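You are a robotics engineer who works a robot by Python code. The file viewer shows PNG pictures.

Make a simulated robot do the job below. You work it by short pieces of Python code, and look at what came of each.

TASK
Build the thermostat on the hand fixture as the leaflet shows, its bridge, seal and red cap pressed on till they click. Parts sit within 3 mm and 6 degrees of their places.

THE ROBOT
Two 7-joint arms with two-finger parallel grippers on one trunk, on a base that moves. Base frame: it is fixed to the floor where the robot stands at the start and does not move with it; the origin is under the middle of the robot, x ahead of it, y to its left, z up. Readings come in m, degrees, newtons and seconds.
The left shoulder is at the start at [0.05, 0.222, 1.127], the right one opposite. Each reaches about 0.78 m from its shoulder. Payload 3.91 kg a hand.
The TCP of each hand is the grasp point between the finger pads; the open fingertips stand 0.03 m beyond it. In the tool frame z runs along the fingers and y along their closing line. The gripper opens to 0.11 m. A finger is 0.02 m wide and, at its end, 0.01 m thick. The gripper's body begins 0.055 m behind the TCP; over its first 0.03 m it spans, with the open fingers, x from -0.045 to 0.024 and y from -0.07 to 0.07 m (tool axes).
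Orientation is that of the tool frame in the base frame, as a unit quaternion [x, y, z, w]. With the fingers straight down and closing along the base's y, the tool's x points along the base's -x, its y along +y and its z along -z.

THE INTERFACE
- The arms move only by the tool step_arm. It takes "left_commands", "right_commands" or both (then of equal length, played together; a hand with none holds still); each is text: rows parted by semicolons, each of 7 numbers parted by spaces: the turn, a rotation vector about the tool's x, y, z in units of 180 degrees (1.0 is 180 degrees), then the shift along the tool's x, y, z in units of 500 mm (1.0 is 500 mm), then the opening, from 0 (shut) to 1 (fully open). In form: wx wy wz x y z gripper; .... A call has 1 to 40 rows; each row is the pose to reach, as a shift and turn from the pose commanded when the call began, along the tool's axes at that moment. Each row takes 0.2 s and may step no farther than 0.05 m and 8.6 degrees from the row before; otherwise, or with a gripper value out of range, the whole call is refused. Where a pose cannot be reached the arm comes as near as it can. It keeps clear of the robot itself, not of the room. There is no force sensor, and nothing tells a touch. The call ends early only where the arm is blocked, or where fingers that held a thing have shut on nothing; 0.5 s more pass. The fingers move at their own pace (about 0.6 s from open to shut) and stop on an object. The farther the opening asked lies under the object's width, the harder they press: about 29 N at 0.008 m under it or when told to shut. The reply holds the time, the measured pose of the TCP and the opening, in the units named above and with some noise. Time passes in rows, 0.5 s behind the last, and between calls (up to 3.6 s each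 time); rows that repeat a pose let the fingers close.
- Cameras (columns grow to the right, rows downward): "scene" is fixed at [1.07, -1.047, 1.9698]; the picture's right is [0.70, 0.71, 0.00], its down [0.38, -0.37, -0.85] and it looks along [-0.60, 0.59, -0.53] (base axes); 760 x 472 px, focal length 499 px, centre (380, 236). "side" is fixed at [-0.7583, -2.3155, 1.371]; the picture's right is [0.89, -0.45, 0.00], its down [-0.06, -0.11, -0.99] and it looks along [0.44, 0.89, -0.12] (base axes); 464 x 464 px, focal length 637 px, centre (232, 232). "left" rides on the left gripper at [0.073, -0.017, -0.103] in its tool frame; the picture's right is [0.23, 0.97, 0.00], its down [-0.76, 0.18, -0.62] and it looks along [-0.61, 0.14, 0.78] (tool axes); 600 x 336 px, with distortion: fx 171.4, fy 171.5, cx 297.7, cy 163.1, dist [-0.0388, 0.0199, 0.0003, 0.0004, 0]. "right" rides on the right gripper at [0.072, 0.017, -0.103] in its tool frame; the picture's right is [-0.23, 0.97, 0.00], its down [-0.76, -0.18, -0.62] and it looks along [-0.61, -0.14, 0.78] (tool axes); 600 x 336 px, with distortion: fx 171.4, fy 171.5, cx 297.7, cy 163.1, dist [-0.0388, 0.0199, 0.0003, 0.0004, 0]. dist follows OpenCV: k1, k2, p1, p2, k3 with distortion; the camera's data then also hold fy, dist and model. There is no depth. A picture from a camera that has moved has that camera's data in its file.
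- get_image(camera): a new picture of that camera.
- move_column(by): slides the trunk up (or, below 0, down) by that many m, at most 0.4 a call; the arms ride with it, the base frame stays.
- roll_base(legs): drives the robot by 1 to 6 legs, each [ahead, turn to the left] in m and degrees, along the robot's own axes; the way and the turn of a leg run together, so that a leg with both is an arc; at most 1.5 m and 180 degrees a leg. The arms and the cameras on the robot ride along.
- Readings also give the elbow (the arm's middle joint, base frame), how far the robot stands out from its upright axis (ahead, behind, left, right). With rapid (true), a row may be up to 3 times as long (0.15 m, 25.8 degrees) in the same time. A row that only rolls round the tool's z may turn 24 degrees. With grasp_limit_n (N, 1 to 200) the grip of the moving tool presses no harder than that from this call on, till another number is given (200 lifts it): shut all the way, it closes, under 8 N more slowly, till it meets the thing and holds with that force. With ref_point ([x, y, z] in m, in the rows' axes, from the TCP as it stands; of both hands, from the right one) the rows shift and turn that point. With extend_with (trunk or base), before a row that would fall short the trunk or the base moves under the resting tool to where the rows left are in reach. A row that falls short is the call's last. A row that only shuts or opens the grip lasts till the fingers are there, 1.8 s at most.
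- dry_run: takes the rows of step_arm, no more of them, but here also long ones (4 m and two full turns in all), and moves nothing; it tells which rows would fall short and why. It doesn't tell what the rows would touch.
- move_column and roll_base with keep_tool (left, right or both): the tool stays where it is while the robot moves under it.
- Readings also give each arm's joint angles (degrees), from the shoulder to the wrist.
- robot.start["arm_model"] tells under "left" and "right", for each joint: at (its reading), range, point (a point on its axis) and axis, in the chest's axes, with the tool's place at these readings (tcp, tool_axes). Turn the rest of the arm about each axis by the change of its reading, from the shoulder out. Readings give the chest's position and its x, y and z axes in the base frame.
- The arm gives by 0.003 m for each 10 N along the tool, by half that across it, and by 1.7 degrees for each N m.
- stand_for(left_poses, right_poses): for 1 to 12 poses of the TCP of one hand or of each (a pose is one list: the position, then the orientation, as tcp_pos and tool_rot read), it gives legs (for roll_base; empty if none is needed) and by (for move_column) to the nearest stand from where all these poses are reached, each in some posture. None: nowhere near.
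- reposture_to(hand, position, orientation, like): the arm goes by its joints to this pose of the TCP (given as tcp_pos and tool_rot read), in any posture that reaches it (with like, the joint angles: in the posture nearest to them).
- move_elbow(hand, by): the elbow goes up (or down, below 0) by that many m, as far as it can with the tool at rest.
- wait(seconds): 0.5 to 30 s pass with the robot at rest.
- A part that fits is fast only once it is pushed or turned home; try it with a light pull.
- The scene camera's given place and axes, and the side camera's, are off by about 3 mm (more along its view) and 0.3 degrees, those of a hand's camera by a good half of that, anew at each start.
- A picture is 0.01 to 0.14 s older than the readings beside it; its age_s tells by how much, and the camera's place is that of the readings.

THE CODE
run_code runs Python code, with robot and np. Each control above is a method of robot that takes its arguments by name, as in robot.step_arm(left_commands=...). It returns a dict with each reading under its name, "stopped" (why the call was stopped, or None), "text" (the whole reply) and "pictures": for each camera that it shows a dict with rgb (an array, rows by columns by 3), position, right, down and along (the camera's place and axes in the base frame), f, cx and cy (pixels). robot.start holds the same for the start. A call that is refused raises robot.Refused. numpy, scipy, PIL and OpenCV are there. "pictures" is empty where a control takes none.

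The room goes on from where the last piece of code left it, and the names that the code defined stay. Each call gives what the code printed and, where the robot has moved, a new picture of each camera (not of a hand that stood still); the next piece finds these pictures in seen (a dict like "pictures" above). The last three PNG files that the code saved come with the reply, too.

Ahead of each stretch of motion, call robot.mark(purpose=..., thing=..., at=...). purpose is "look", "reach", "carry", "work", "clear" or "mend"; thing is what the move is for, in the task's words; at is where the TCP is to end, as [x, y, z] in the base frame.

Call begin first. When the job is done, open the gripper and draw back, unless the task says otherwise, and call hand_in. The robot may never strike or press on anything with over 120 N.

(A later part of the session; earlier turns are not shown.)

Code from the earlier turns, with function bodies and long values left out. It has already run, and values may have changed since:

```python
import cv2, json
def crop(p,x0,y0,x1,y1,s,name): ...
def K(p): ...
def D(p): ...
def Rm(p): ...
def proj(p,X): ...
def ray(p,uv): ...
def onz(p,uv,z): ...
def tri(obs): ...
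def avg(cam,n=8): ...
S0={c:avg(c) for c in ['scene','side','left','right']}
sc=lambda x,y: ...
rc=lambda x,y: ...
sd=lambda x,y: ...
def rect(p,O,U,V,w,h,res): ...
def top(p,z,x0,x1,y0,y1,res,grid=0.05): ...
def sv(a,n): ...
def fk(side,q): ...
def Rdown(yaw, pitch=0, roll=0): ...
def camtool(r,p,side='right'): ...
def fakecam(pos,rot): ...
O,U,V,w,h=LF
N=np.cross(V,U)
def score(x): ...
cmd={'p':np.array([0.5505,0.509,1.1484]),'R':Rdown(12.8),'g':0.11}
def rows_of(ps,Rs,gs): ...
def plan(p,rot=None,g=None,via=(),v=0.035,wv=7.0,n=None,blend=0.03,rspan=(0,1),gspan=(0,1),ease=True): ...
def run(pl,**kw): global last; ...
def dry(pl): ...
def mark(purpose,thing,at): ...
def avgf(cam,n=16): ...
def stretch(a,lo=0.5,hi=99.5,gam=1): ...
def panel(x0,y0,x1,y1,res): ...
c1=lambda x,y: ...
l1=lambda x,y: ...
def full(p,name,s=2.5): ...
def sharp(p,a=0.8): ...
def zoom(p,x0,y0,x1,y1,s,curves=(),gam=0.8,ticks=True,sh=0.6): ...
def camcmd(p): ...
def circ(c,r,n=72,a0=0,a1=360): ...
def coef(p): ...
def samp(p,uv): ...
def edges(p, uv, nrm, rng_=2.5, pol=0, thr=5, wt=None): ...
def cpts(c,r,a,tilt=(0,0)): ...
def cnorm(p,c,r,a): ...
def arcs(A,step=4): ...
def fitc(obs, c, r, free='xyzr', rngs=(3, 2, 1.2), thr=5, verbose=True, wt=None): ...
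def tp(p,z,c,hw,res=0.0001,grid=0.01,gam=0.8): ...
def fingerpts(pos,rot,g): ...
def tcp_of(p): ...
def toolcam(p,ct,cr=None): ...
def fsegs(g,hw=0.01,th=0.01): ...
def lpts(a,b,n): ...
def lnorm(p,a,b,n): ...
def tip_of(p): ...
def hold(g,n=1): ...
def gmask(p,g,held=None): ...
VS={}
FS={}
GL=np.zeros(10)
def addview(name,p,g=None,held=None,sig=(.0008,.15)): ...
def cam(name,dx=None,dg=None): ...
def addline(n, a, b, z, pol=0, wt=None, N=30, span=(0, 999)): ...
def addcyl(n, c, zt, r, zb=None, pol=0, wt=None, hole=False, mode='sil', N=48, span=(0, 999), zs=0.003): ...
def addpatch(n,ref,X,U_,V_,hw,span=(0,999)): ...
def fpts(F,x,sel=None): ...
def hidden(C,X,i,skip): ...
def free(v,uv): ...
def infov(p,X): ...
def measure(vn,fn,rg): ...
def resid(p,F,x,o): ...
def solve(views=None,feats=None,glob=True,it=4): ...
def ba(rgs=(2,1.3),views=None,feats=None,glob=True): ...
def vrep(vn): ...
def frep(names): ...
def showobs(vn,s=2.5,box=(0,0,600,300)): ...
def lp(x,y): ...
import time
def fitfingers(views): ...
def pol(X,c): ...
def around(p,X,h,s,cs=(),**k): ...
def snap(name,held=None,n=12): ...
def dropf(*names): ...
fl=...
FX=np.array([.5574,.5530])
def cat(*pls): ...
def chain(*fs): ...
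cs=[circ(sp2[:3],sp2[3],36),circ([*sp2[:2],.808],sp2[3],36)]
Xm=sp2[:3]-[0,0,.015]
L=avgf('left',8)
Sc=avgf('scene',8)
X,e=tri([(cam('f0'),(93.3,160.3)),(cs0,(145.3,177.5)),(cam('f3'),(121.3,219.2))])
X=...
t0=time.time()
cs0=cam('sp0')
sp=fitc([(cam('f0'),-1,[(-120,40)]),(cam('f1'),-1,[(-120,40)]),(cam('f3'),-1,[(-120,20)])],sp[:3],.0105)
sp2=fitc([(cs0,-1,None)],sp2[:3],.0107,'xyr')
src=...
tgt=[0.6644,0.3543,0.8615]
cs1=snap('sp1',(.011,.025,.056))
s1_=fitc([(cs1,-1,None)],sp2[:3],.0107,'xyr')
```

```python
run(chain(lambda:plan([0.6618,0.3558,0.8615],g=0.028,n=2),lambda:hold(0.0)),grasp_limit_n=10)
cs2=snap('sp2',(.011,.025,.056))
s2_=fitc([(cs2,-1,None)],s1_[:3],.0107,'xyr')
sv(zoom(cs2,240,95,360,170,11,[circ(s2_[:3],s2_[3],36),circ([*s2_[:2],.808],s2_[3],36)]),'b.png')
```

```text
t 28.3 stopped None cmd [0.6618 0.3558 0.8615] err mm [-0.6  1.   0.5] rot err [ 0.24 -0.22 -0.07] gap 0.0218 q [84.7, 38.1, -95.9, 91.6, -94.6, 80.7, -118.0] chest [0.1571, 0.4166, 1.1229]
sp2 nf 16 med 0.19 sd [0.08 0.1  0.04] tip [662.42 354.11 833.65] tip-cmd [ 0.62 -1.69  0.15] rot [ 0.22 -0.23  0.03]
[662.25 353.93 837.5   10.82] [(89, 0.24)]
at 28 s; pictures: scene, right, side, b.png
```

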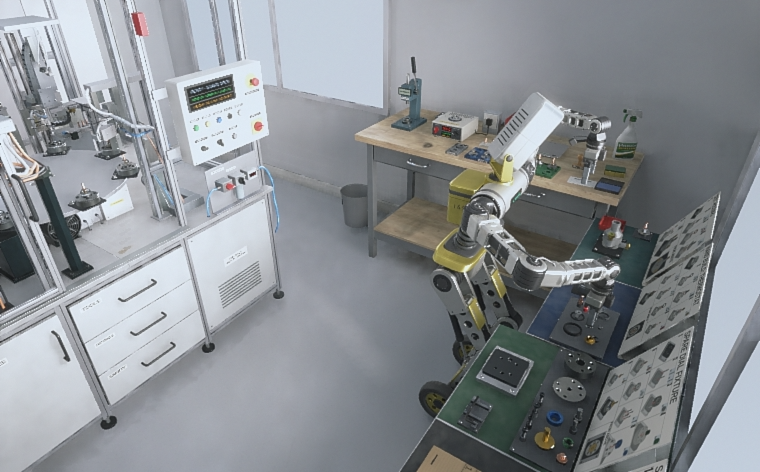

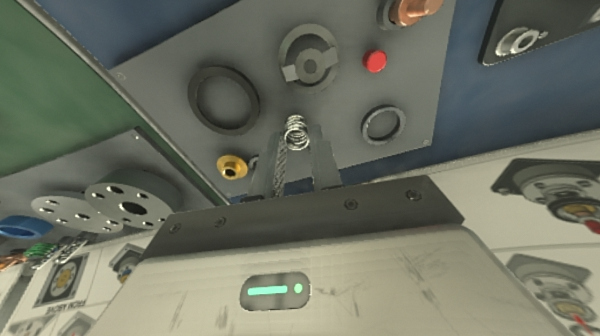

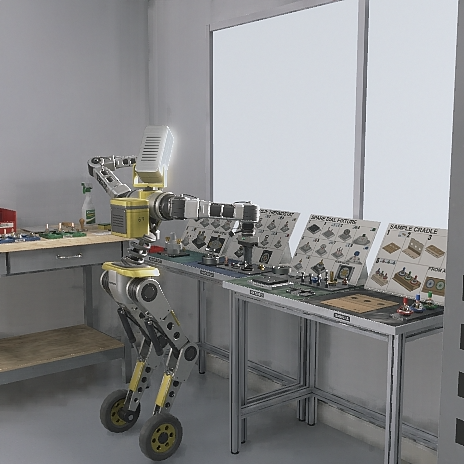

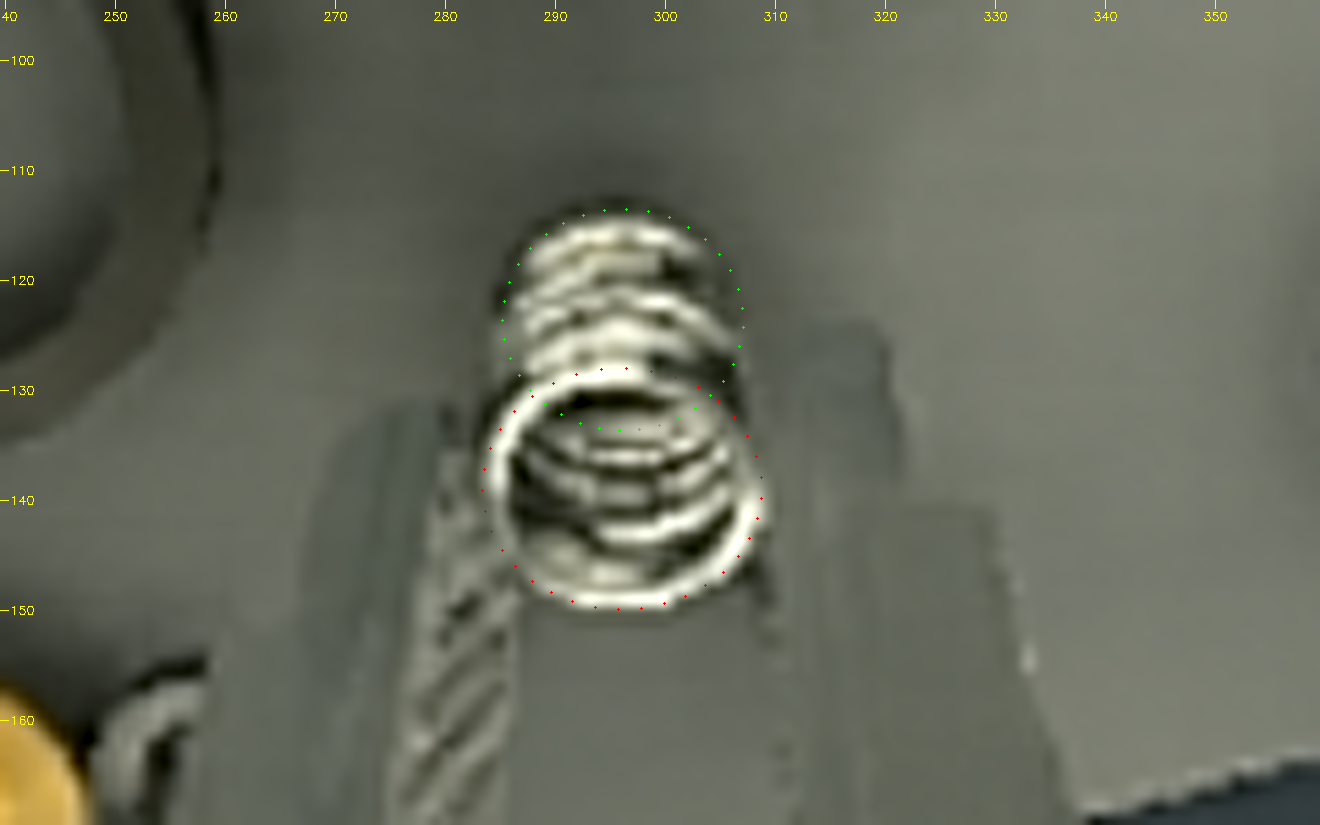

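```python
a=fitc([(cam('f7'),-1,[(-90,80)]),(cam('f5'),-1,[(-80,70)])],[*FX,.8779],fl[3],'xy'); AX=a[:2].copy()
mark('carry','spring',[*AX,0.905])
run(plan([AX[0],AX[1]+.0006,0.936],Rdown(5),via=[[0.6618,0.3558,0.925],[AX[0]+.008,AX[1]-.015,0.948]],v=0.03,blend=0.03))
cs3=snap('sp3',(.011,.025,.056)); t_,_=tip_of(cs3); dz=t_[2]-tip_of(cs2)[0][2]
s3_=fitc([(cs3,-1,None)],[t_[0]-.0002,t_[1]-.0002,.8375+dz],.0107,'xyr',rngs=(1.5,1.2))
a=fitc([(cs3,-1,[(-90,90)])],[*AX,.8779],fl[3],'xy')
sv(zoom(cs3,240,75,360,170,11,[circ(s3_[:3],s3_[3],36),circ([*s3_[:2],.808+dz],s3_[3],36),circ(a[:3],a[3])]),'b.png')
```

```text
[556.83 552.53 877.9   27.26] [(33, 0.12), (38, 0.12)]
t 31.3 stopped None cmd [0.5568 0.5531 0.936 ] err mm [-1.9312  1.5693  0.    ] rot err [ 0.12 -0.22 -0.07] gap 0.0221 q [91.9, 6.2, -91.8, 85.9, -88.2, 88.4, -92.4] chest [0.1571, 0.4167, 1.1232]
sp3 nf 26 med 0.19 sd [0.11 0.17 0.06] tip [556.42 553.19 908.09] tip-cmd [-0.41  0.06  0.09] rot [ 0.09 -0.25  0.1 ]
[556.27 552.99 911.94  10.85] [(84, 0.29)]
[555.8  556.03 877.9   27.26] [(25, 0.38)]
at 31 s; pictures: scene, right, side, b.png
```

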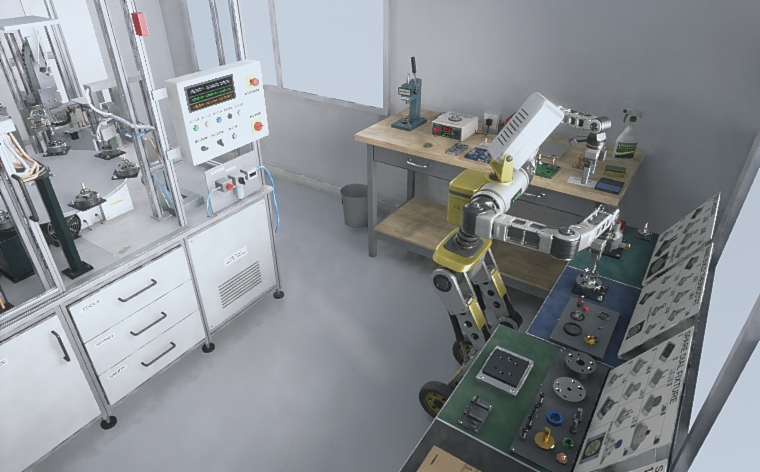

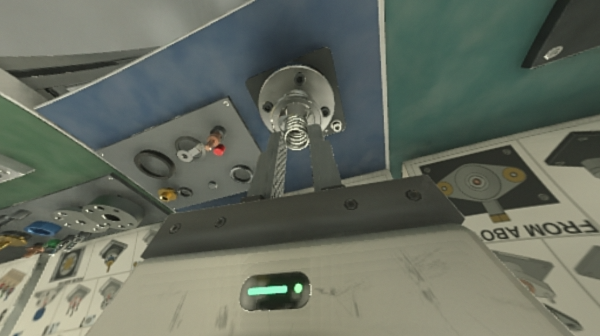

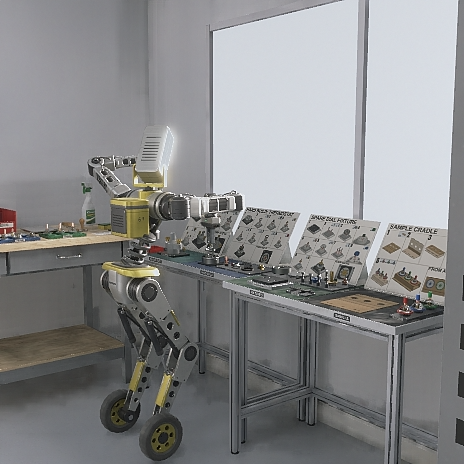

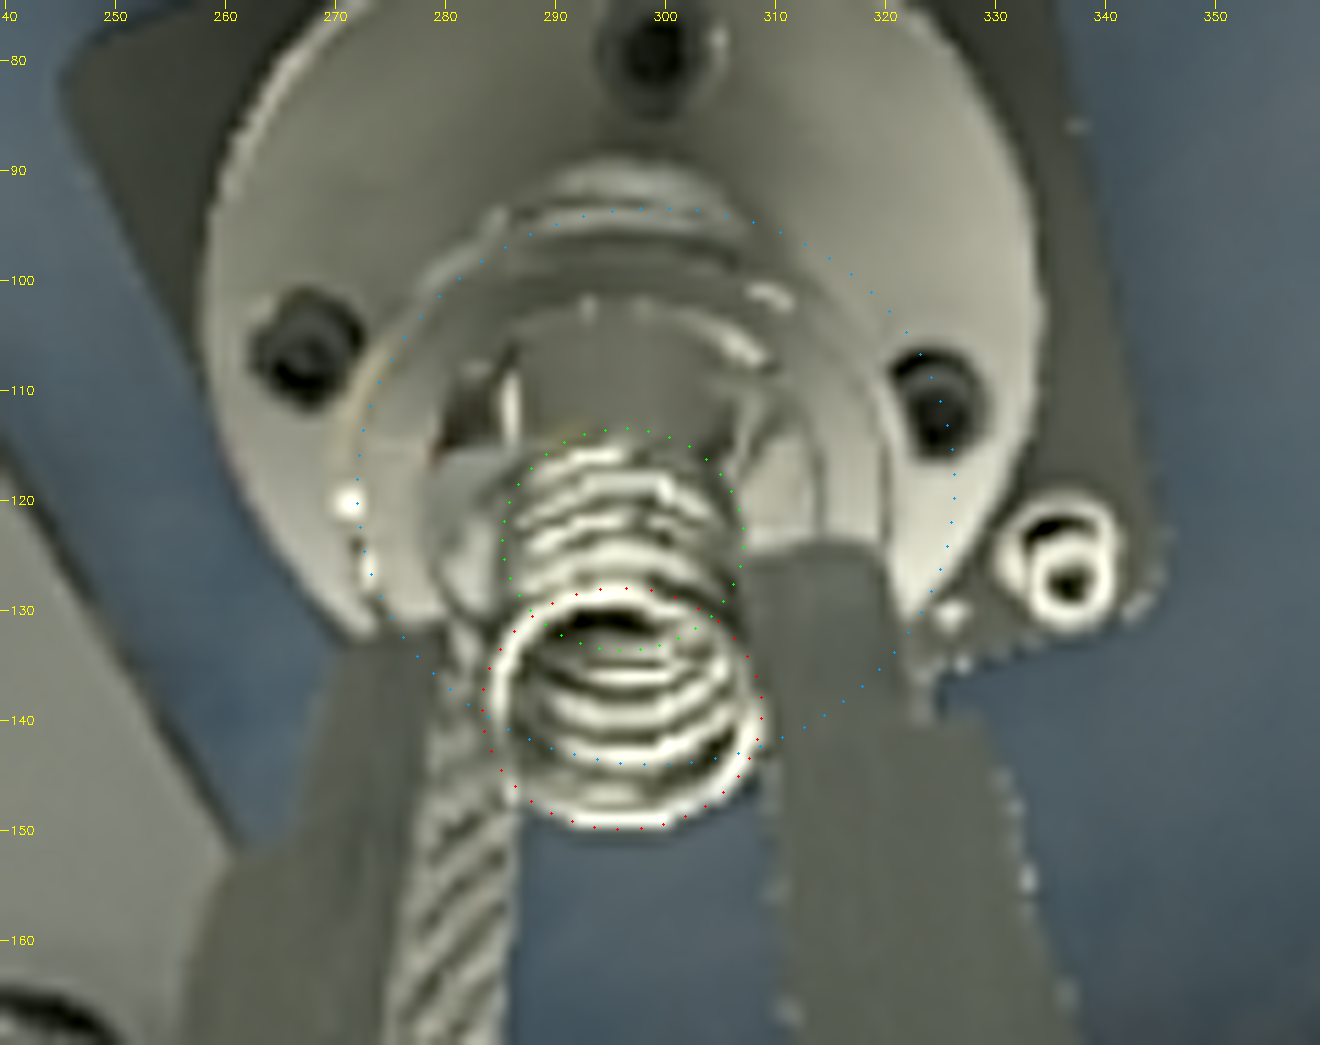

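```python
def polar(p,c,z,r0,r1,res=0.00005,az=(-180,180)):
    rr=np.arange(r0,r1,res); aa=np.radians(np.arange(*az,0.3))
    X=np.stack([c[0]+rr[:,None]*np.cos(aa),c[1]+rr[:,None]*np.sin(aa),z+0*rr[:,None]*aa],-1)
    im=stretch(samp(p,proj(p,X)),.1,99.9,1).copy()
    for r in np.arange(np.ceil(r0*1000),r1*1000):
        v=int((r/1000-r0)/res); cv2.putText(im,'%d'%r,(0,v+4),0,.4,(255,255,0),1); im[v,20::20]=(255,0,0)
    for a_ in range(az[0],az[1],30): cv2.putText(im,str(a_),(int((a_-az[0])/.3),12),0,.4,(255,255,0),1)
    return im
run(plan([cmd['p'][0]+.0007,cmd['p'][1]-.0002,0.9075],v=0.009))
cs4=snap('sp4',(.011,.025,.056)); t_,_=tip_of(cs4); dz=t_[2]-tip_of(cs2)[0][2]
s4_=fitc([(cs4,-1,None)],[t_[0]-.0002,t_[1]-.0002,.8375+dz],.0108,'xy',rngs=(1.2,1.2))
sv(zoom(cs4,245,85,355,175,12,[circ(s4_[:3],s4_[3],36),circ([*s4_[:2],.808+dz],s4_[3],36),circ([*AX,.8779],fl[3])]),'b.png')
sv(np.vstack([polar(cam(v),AX,.8779,.015,.030) for v in['f5','f7','sp4']]),'a.png')
```

```text
t 32.6 stopped None cmd [0.5575 0.5529 0.9075] err mm [-0.9312 -0.2307 -0.9   ] rot err [ 0.12 -0.22 -0.07] gap 0.0221 q [89.8, 6.2, -94.7, 85.8, -90.1, 85.1, -92.5] chest [0.1574, 0.4169, 1.1234]
sp4 nf 28 med 0.20 sd [0.08 0.13 0.05] tip [557.15 551.92 879.52] tip-cmd [-0.39 -1.02  0.02] rot [ 0.1  -0.23  0.1 ]
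[557.1  551.83 883.38  10.8 ] [(83, 0.32)]
at 33 s; pictures: scene, right, side, b.png, a.png
```

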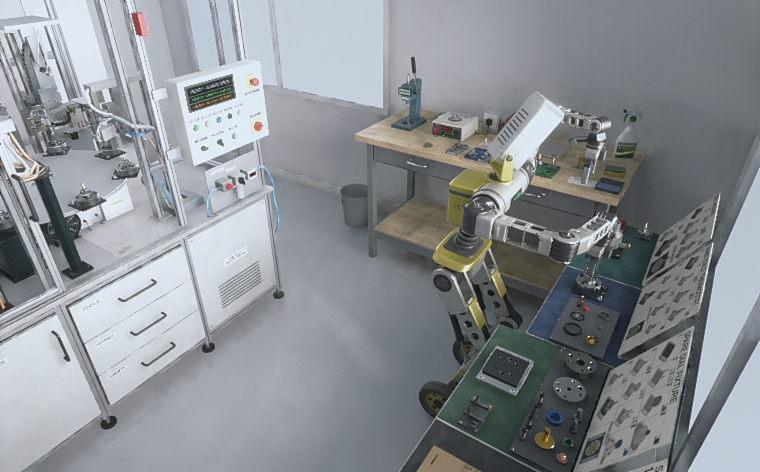

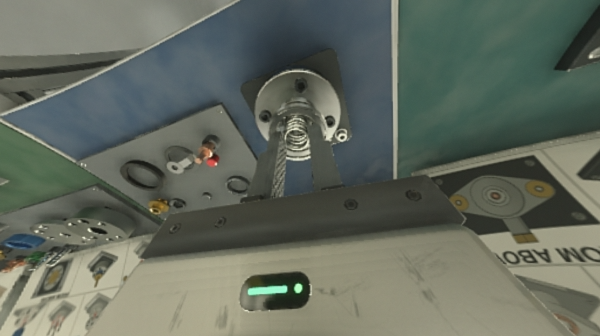

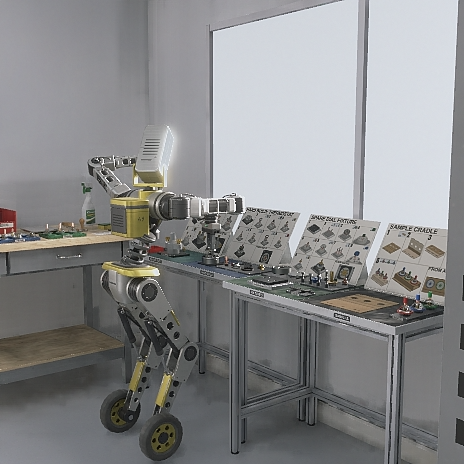

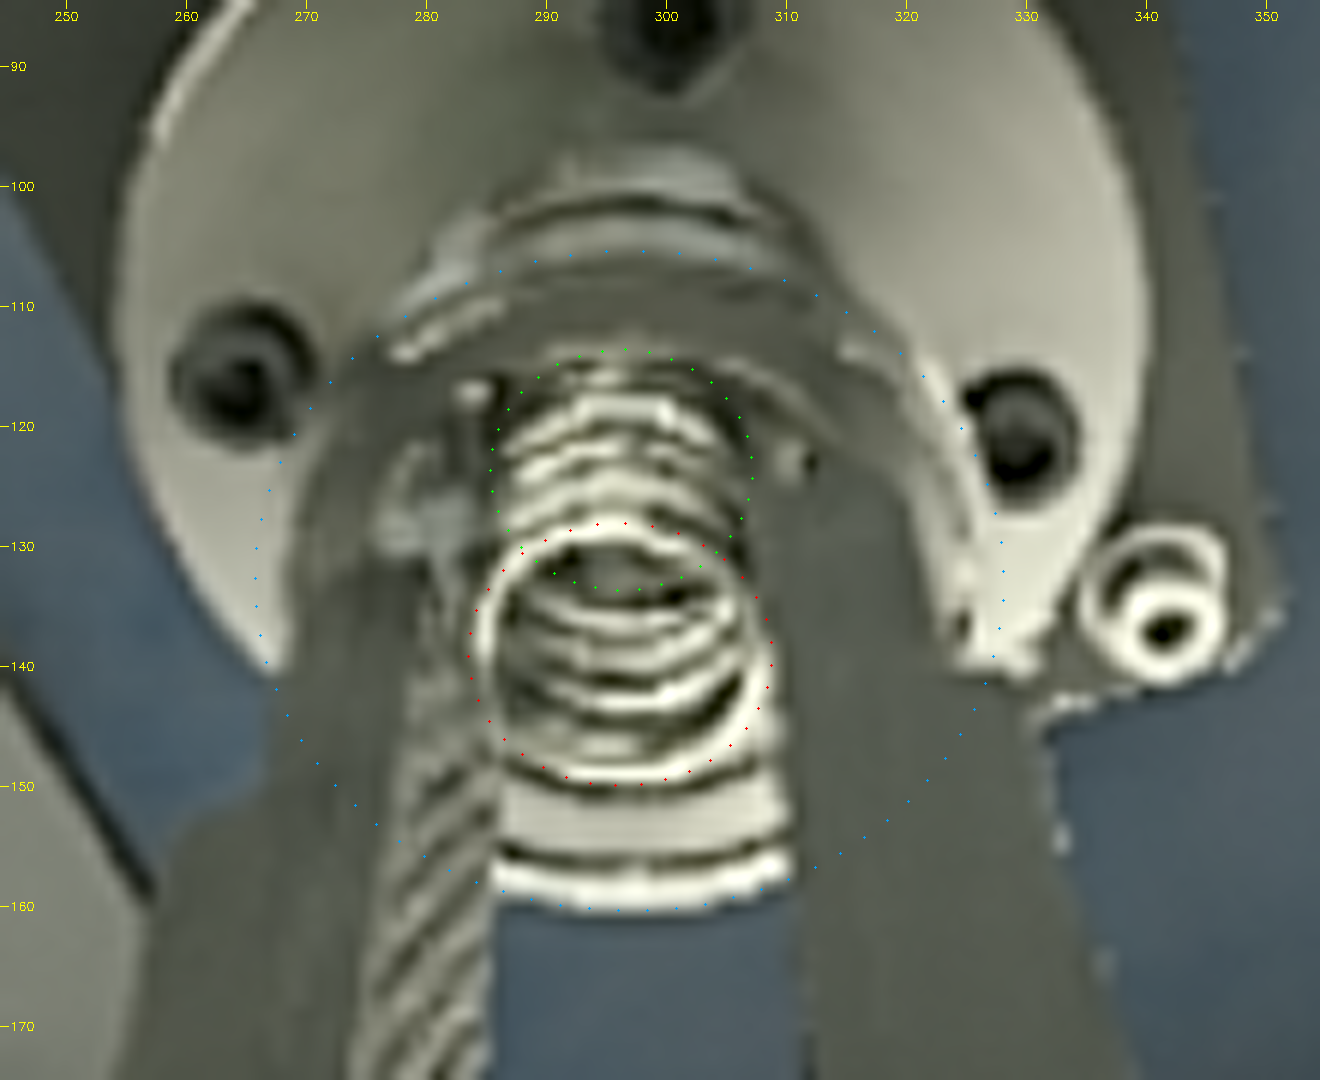

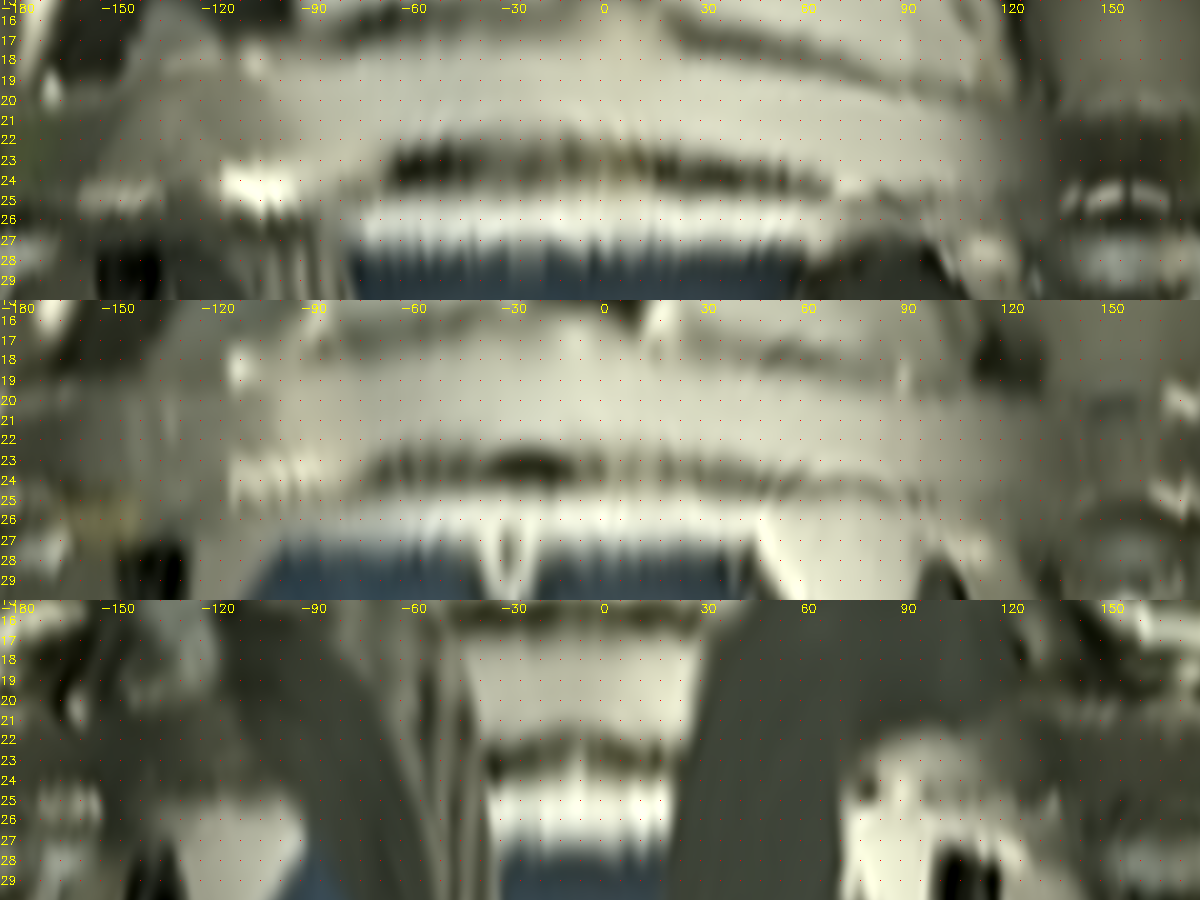

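```python
run(plan(cmd['p']+[-.0001,.0008,-.0009],n=2))
cs5=snap('sp5',(.011,.025,.056)); t_,_=tip_of(cs5); dz=t_[2]-tip_of(cs2)[0][2]
s5_=fitc([(cs5,-1,None)],[t_[0]-.0002,t_[1]-.0002,.8375+dz],.0108,'xy',rngs=(1.2,1.2))
```

```text
t 33.2 stopped None cmd [0.5574 0.5537 0.9066] err mm [ 0.6688  0.8693 -1.1   ] rot err [ 0.24 -0.22 -0.07] gap 0.0221 q [89.7, 6.0, -94.7, 85.6, -90.1, 85.0, -92.5] chest [0.1574, 0.4169, 1.1233]
sp5 nf 28 med 0.19 sd [0.08 0.13 0.05] tip [557.13 553.   878.53] tip-cmd [-0.3  -0.73 -0.07] rot [ 0.13 -0.2   0.09]
[557.14 552.92 882.38  10.8 ] [(79, 0.34)]
at 33 s; pictures: scene, side
```

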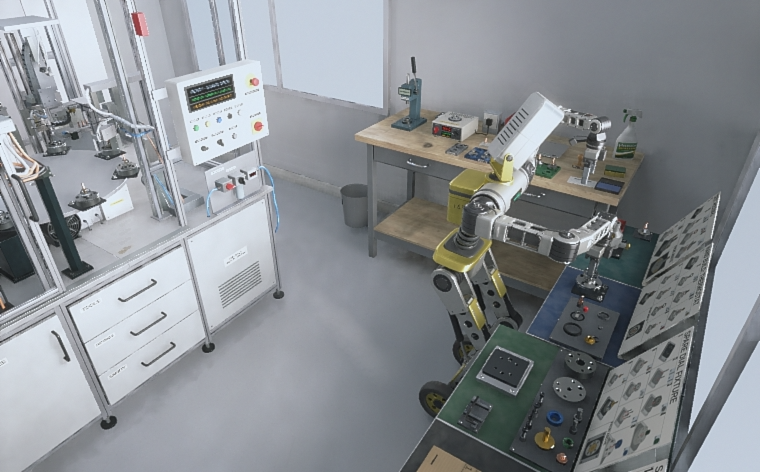

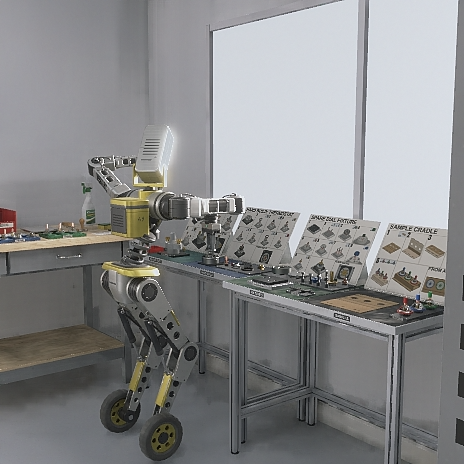

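```python
mark('clear','spring',cmd['p'])
run(hold(0.028))
cs6=snap('sp6')
s6_=fitc([(cs6,-1,None)],[*AX,.8690],.0108,'xy',rngs=(2,1.2))
cs=[circ([*AX,.869],.0108,36),circ([*AX,.8779],fl[3])]
L=avgf('left',8)
sv(np.hstack([zoom(cs6,255,90,340,170,12,cs),around(L,[*AX,.87],30,16,cs)]),'b.png')
```

```text
t 33.8 stopped None cmd [0.5574 0.5537 0.9066] err mm [-0.7312  1.2693 -0.3   ] rot err [ 0.35 -0.1   0.04] gap 0.027 q [89.7, 6.0, -94.7, 85.6, -90.1, 84.9, -92.5] chest [0.1573, 0.4171, 1.1234]
sp6 nf 28 med 0.20 sd [0.08 0.13 0.05] tip [556.67 554.1  879.06] tip-cmd [-0.76  0.37  0.46] rot [ 0.35 -0.22  0.13]
[558.57 552.73 869.    10.8 ] [(76, 0.27)]
at 34 s; pictures: scene, right, side, b.png
```

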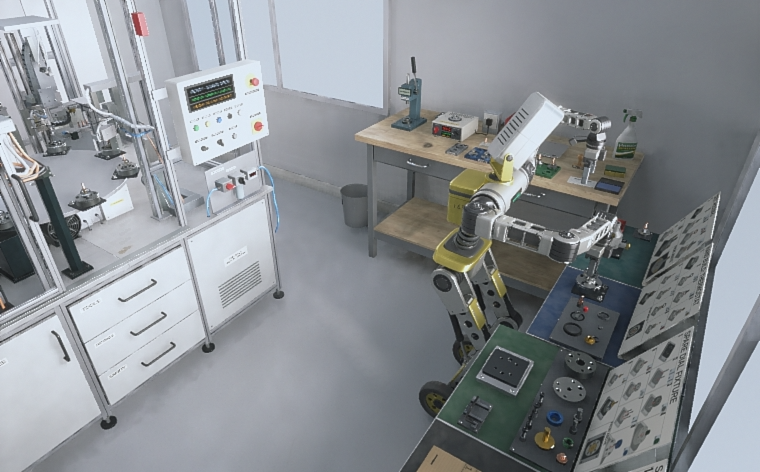

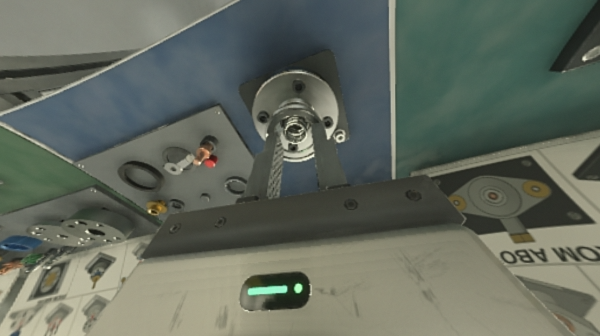

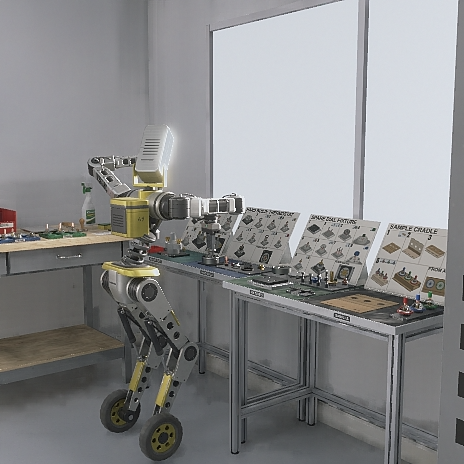

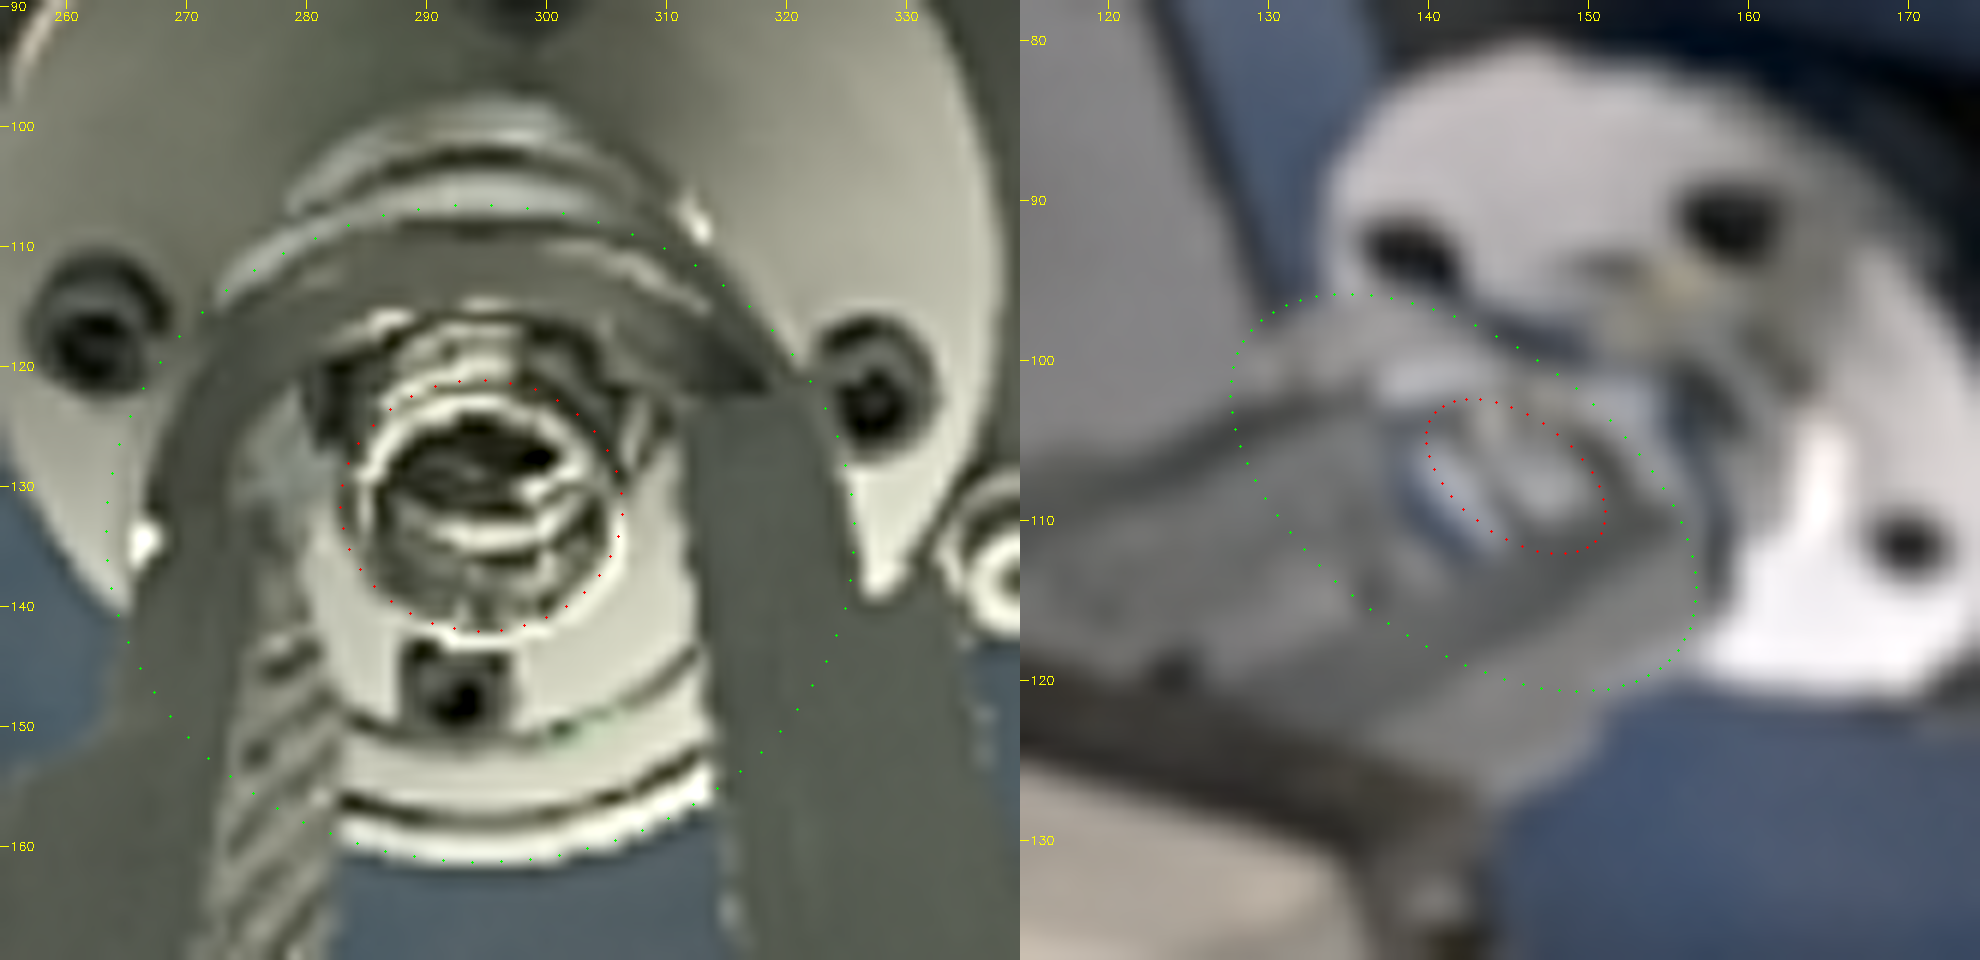

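```python
vx=FS['valve']['x']; print(vx)
vs=['f0','f1','sp0','sp1','sp2','f3']
vh=fitc([(cam(v),1,None) for v in vs],[vx[0],vx[1],.832],.0055)
vo=fitc([(cam(v),-1,[(-100,-30)]) for v in ['f1','f2','f3','sp3']],[vx[0],vx[1],.832],.008,'zr',wt=[1,0,-1])
cs=[circ(vx[:3],vx[3],36),circ(vh[:3],vh[3],24),circ([vx[0],vx[1],vh[2]],.008,24),circ(vx[:3],.008,24),circ([vx[0],vx[1],.808],.008,24)]
sv(np.vstack([np.hstack([around(cam(v),vx[:3],25,11,cs) for v in vv]) for vv in(['f1','sp0','sp1'],['f3','sp3','sp6'])]),'a.png')
```

```text
[0.6967 0.2775 0.8209 0.0165 0.001 ]
[697.04 277.64 829.43   5.4 ] [(90, 0.29), (90, 0.2), (83, 0.2), (90, 0.11), (90, 0.18), (90, 0.39)]
[696.71 277.47 833.67   4.49] [(18, 0.13), (18, 0.13), (18, 0.1), (18, 0.1)]
at 34 s; pictures: a.png
```

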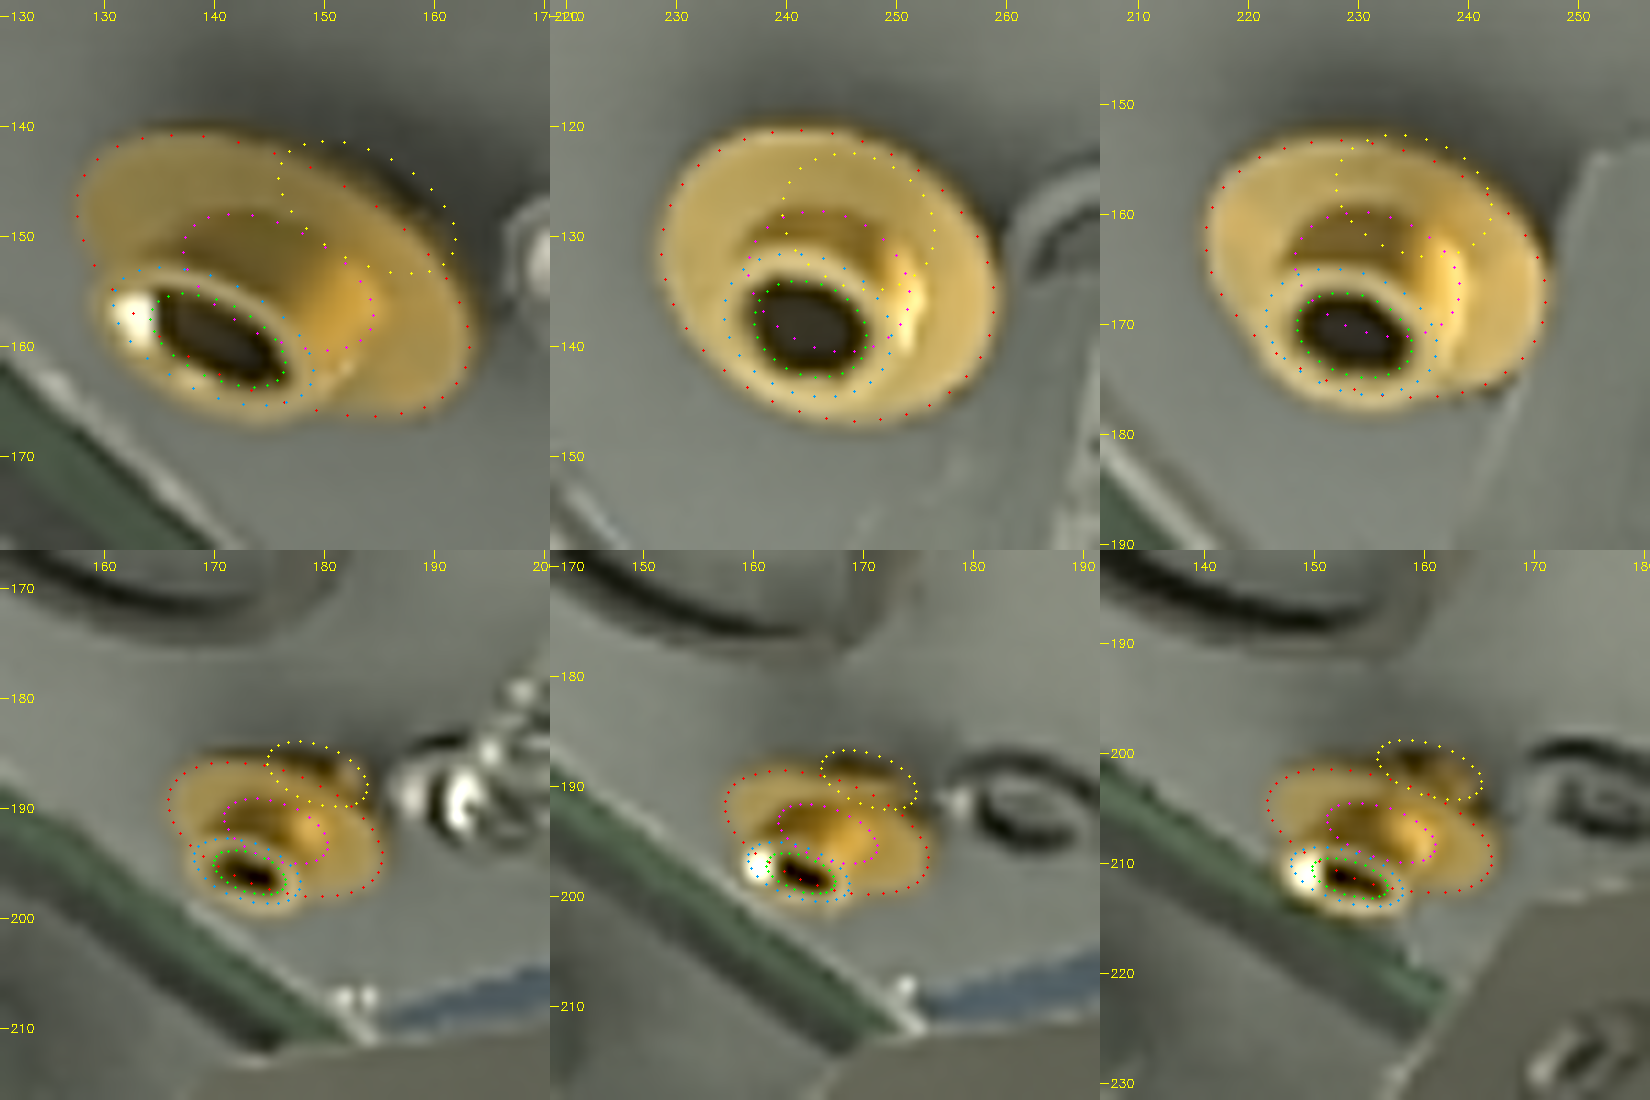

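```python
mark('reach','valve disc',[0.6964,0.279,0.853])
run(plan([0.6964,0.279,0.873],Rdown(5),0.034,via=[[*cmd['p'][:2],0.935],[0.6964,0.279,0.905]],v=0.035,blend=0.022,gspan=(.1,.8)))
cv0=snap('v0')
v0=fitc([(cv0,-1,None)],[vx[0],vx[1],.8203],.0167,'xyr',wt=[1,0,-1])
h0=fitc([(cv0,1,None)],vh[:3],vh[3],'xyr')
sv(zoom(cv0,240,95,360,170,11,[circ(v0[:3],v0[3],36),circ(h0[:3],h0[3],24),circ([*v0[:2],.831],.0085,24)]),'b.png')
```

```text
t 37.0 stopped None cmd [0.6964 0.279  0.873 ] err mm [0.6 1.8 0.1] rot err [ 0.1   0.23 -0.07] gap 0.0339 q [86.9, 46.5, -96.6, 87.2, -91.5, 81.1, -131.2] chest [0.1568, 0.4165, 1.1232]
v0 nf 12 med 0.10 sd [0.12 0.17 0.05] tip [697.6  278.   845.73] tip-cmd [ 1.2  -1.    0.73] rot [0.07 0.12 0.04]
[696.79 277.55 820.3   16.78] [(90, 0.1)]
[696.64 277.55 829.43   5.8 ] [(90, 0.2)]
at 37 s; pictures: scene, right, side, b.png
```

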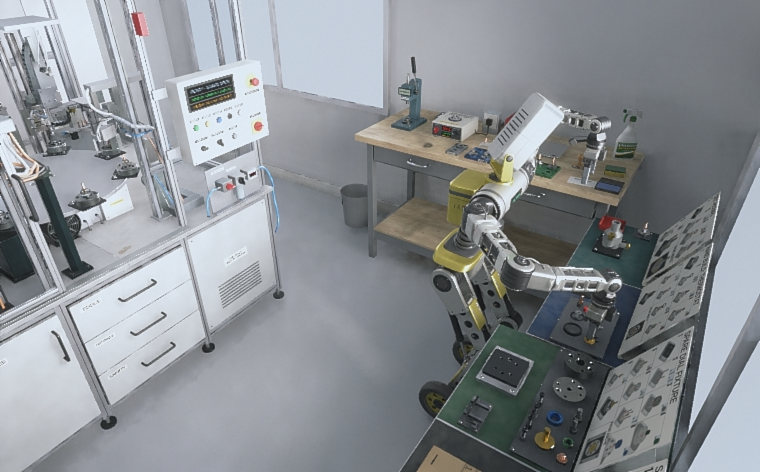

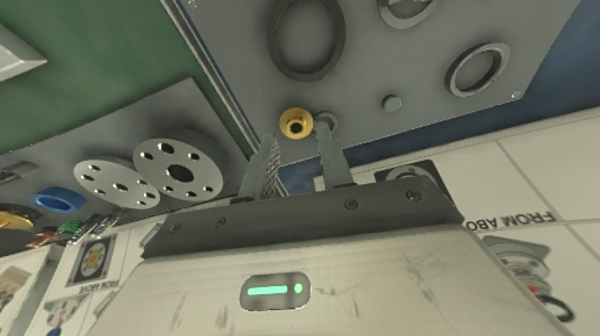

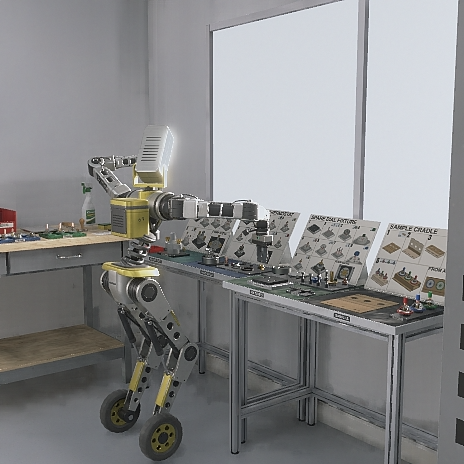

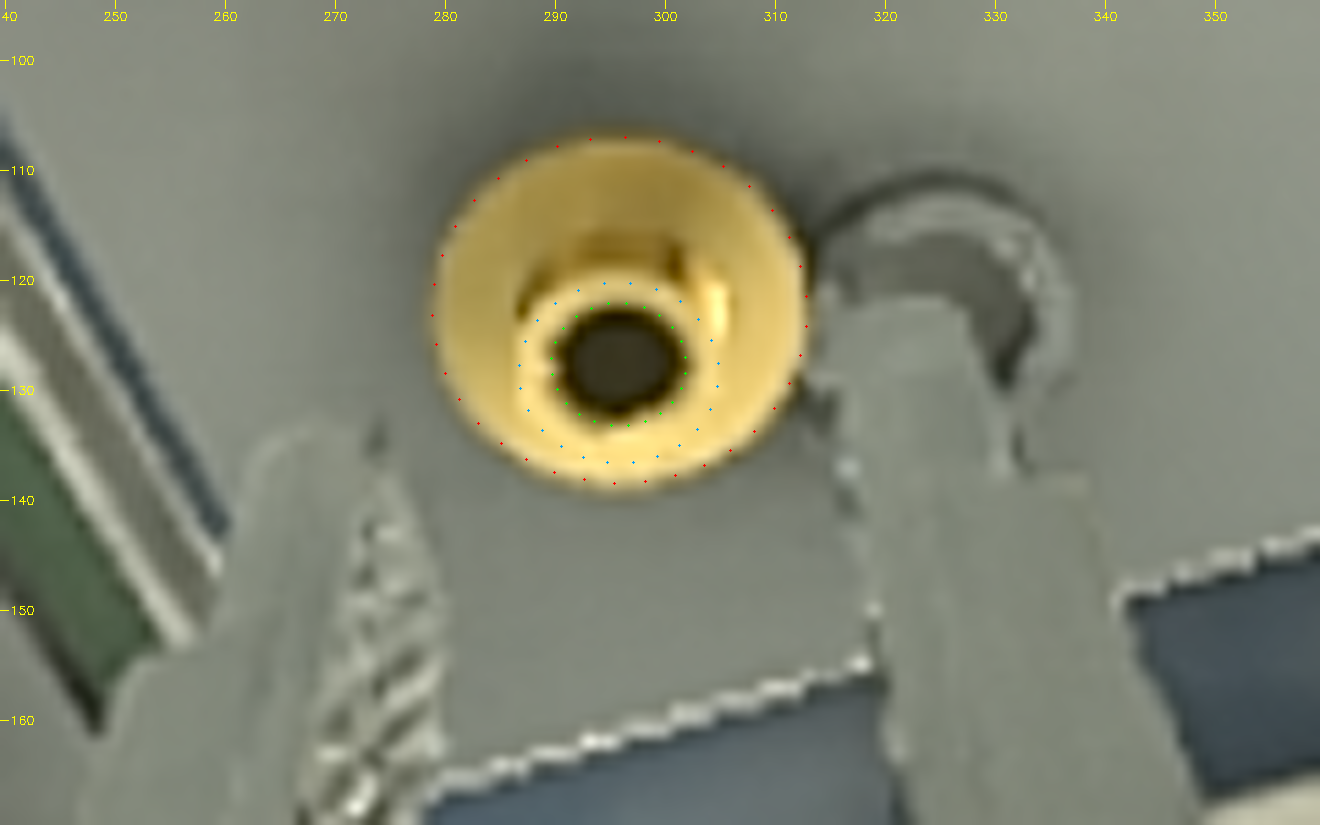

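```python
FS['valve']['span']=(0,len(VS)-1)
run(chain(lambda:plan([0.6958,0.2789,0.8517],g=0.027,v=0.009),lambda:hold(0.0)),grasp_limit_n=12)
cv1=snap('v1',(.017,.03,.036))
v1=fitc([(cv1,-1,[(-35,25),(140,225)])],v0[:3],v0[3],'xy',wt=[1,0,-1])
h1=fitc([(cv1,1,None)],h0[:3],h0[3],'xyr')
sv(zoom(cv1,240,95,360,170,11,[circ(v1[:3],v1[3],36),circ(h1[:3],h1[3],24)]),'b.png')
```

```text
t 39.1 stopped None cmd [0.6958 0.2789 0.8517] err mm [1.2 0.2 0.7] rot err [ 0.1   0.23 -0.07] gap 0.0175 q [84.7, 46.2, -97.3, 86.6, -92.9, 78.7, -131.2] chest [0.1568, 0.4165, 1.1232]
v1 nf 11 med 0.20 sd [0.11 0.14 0.04] tip [696.22 277.57 824.41] tip-cmd [ 0.42 -1.33  0.71] rot [0.08 0.16 0.03]
[696.71 277.76 820.3   16.78] [(37, 0.1)]
[697.1  277.77 829.43   6.02] [(90, 0.27)]
at 39 s; pictures: scene, right, side, b.png
```

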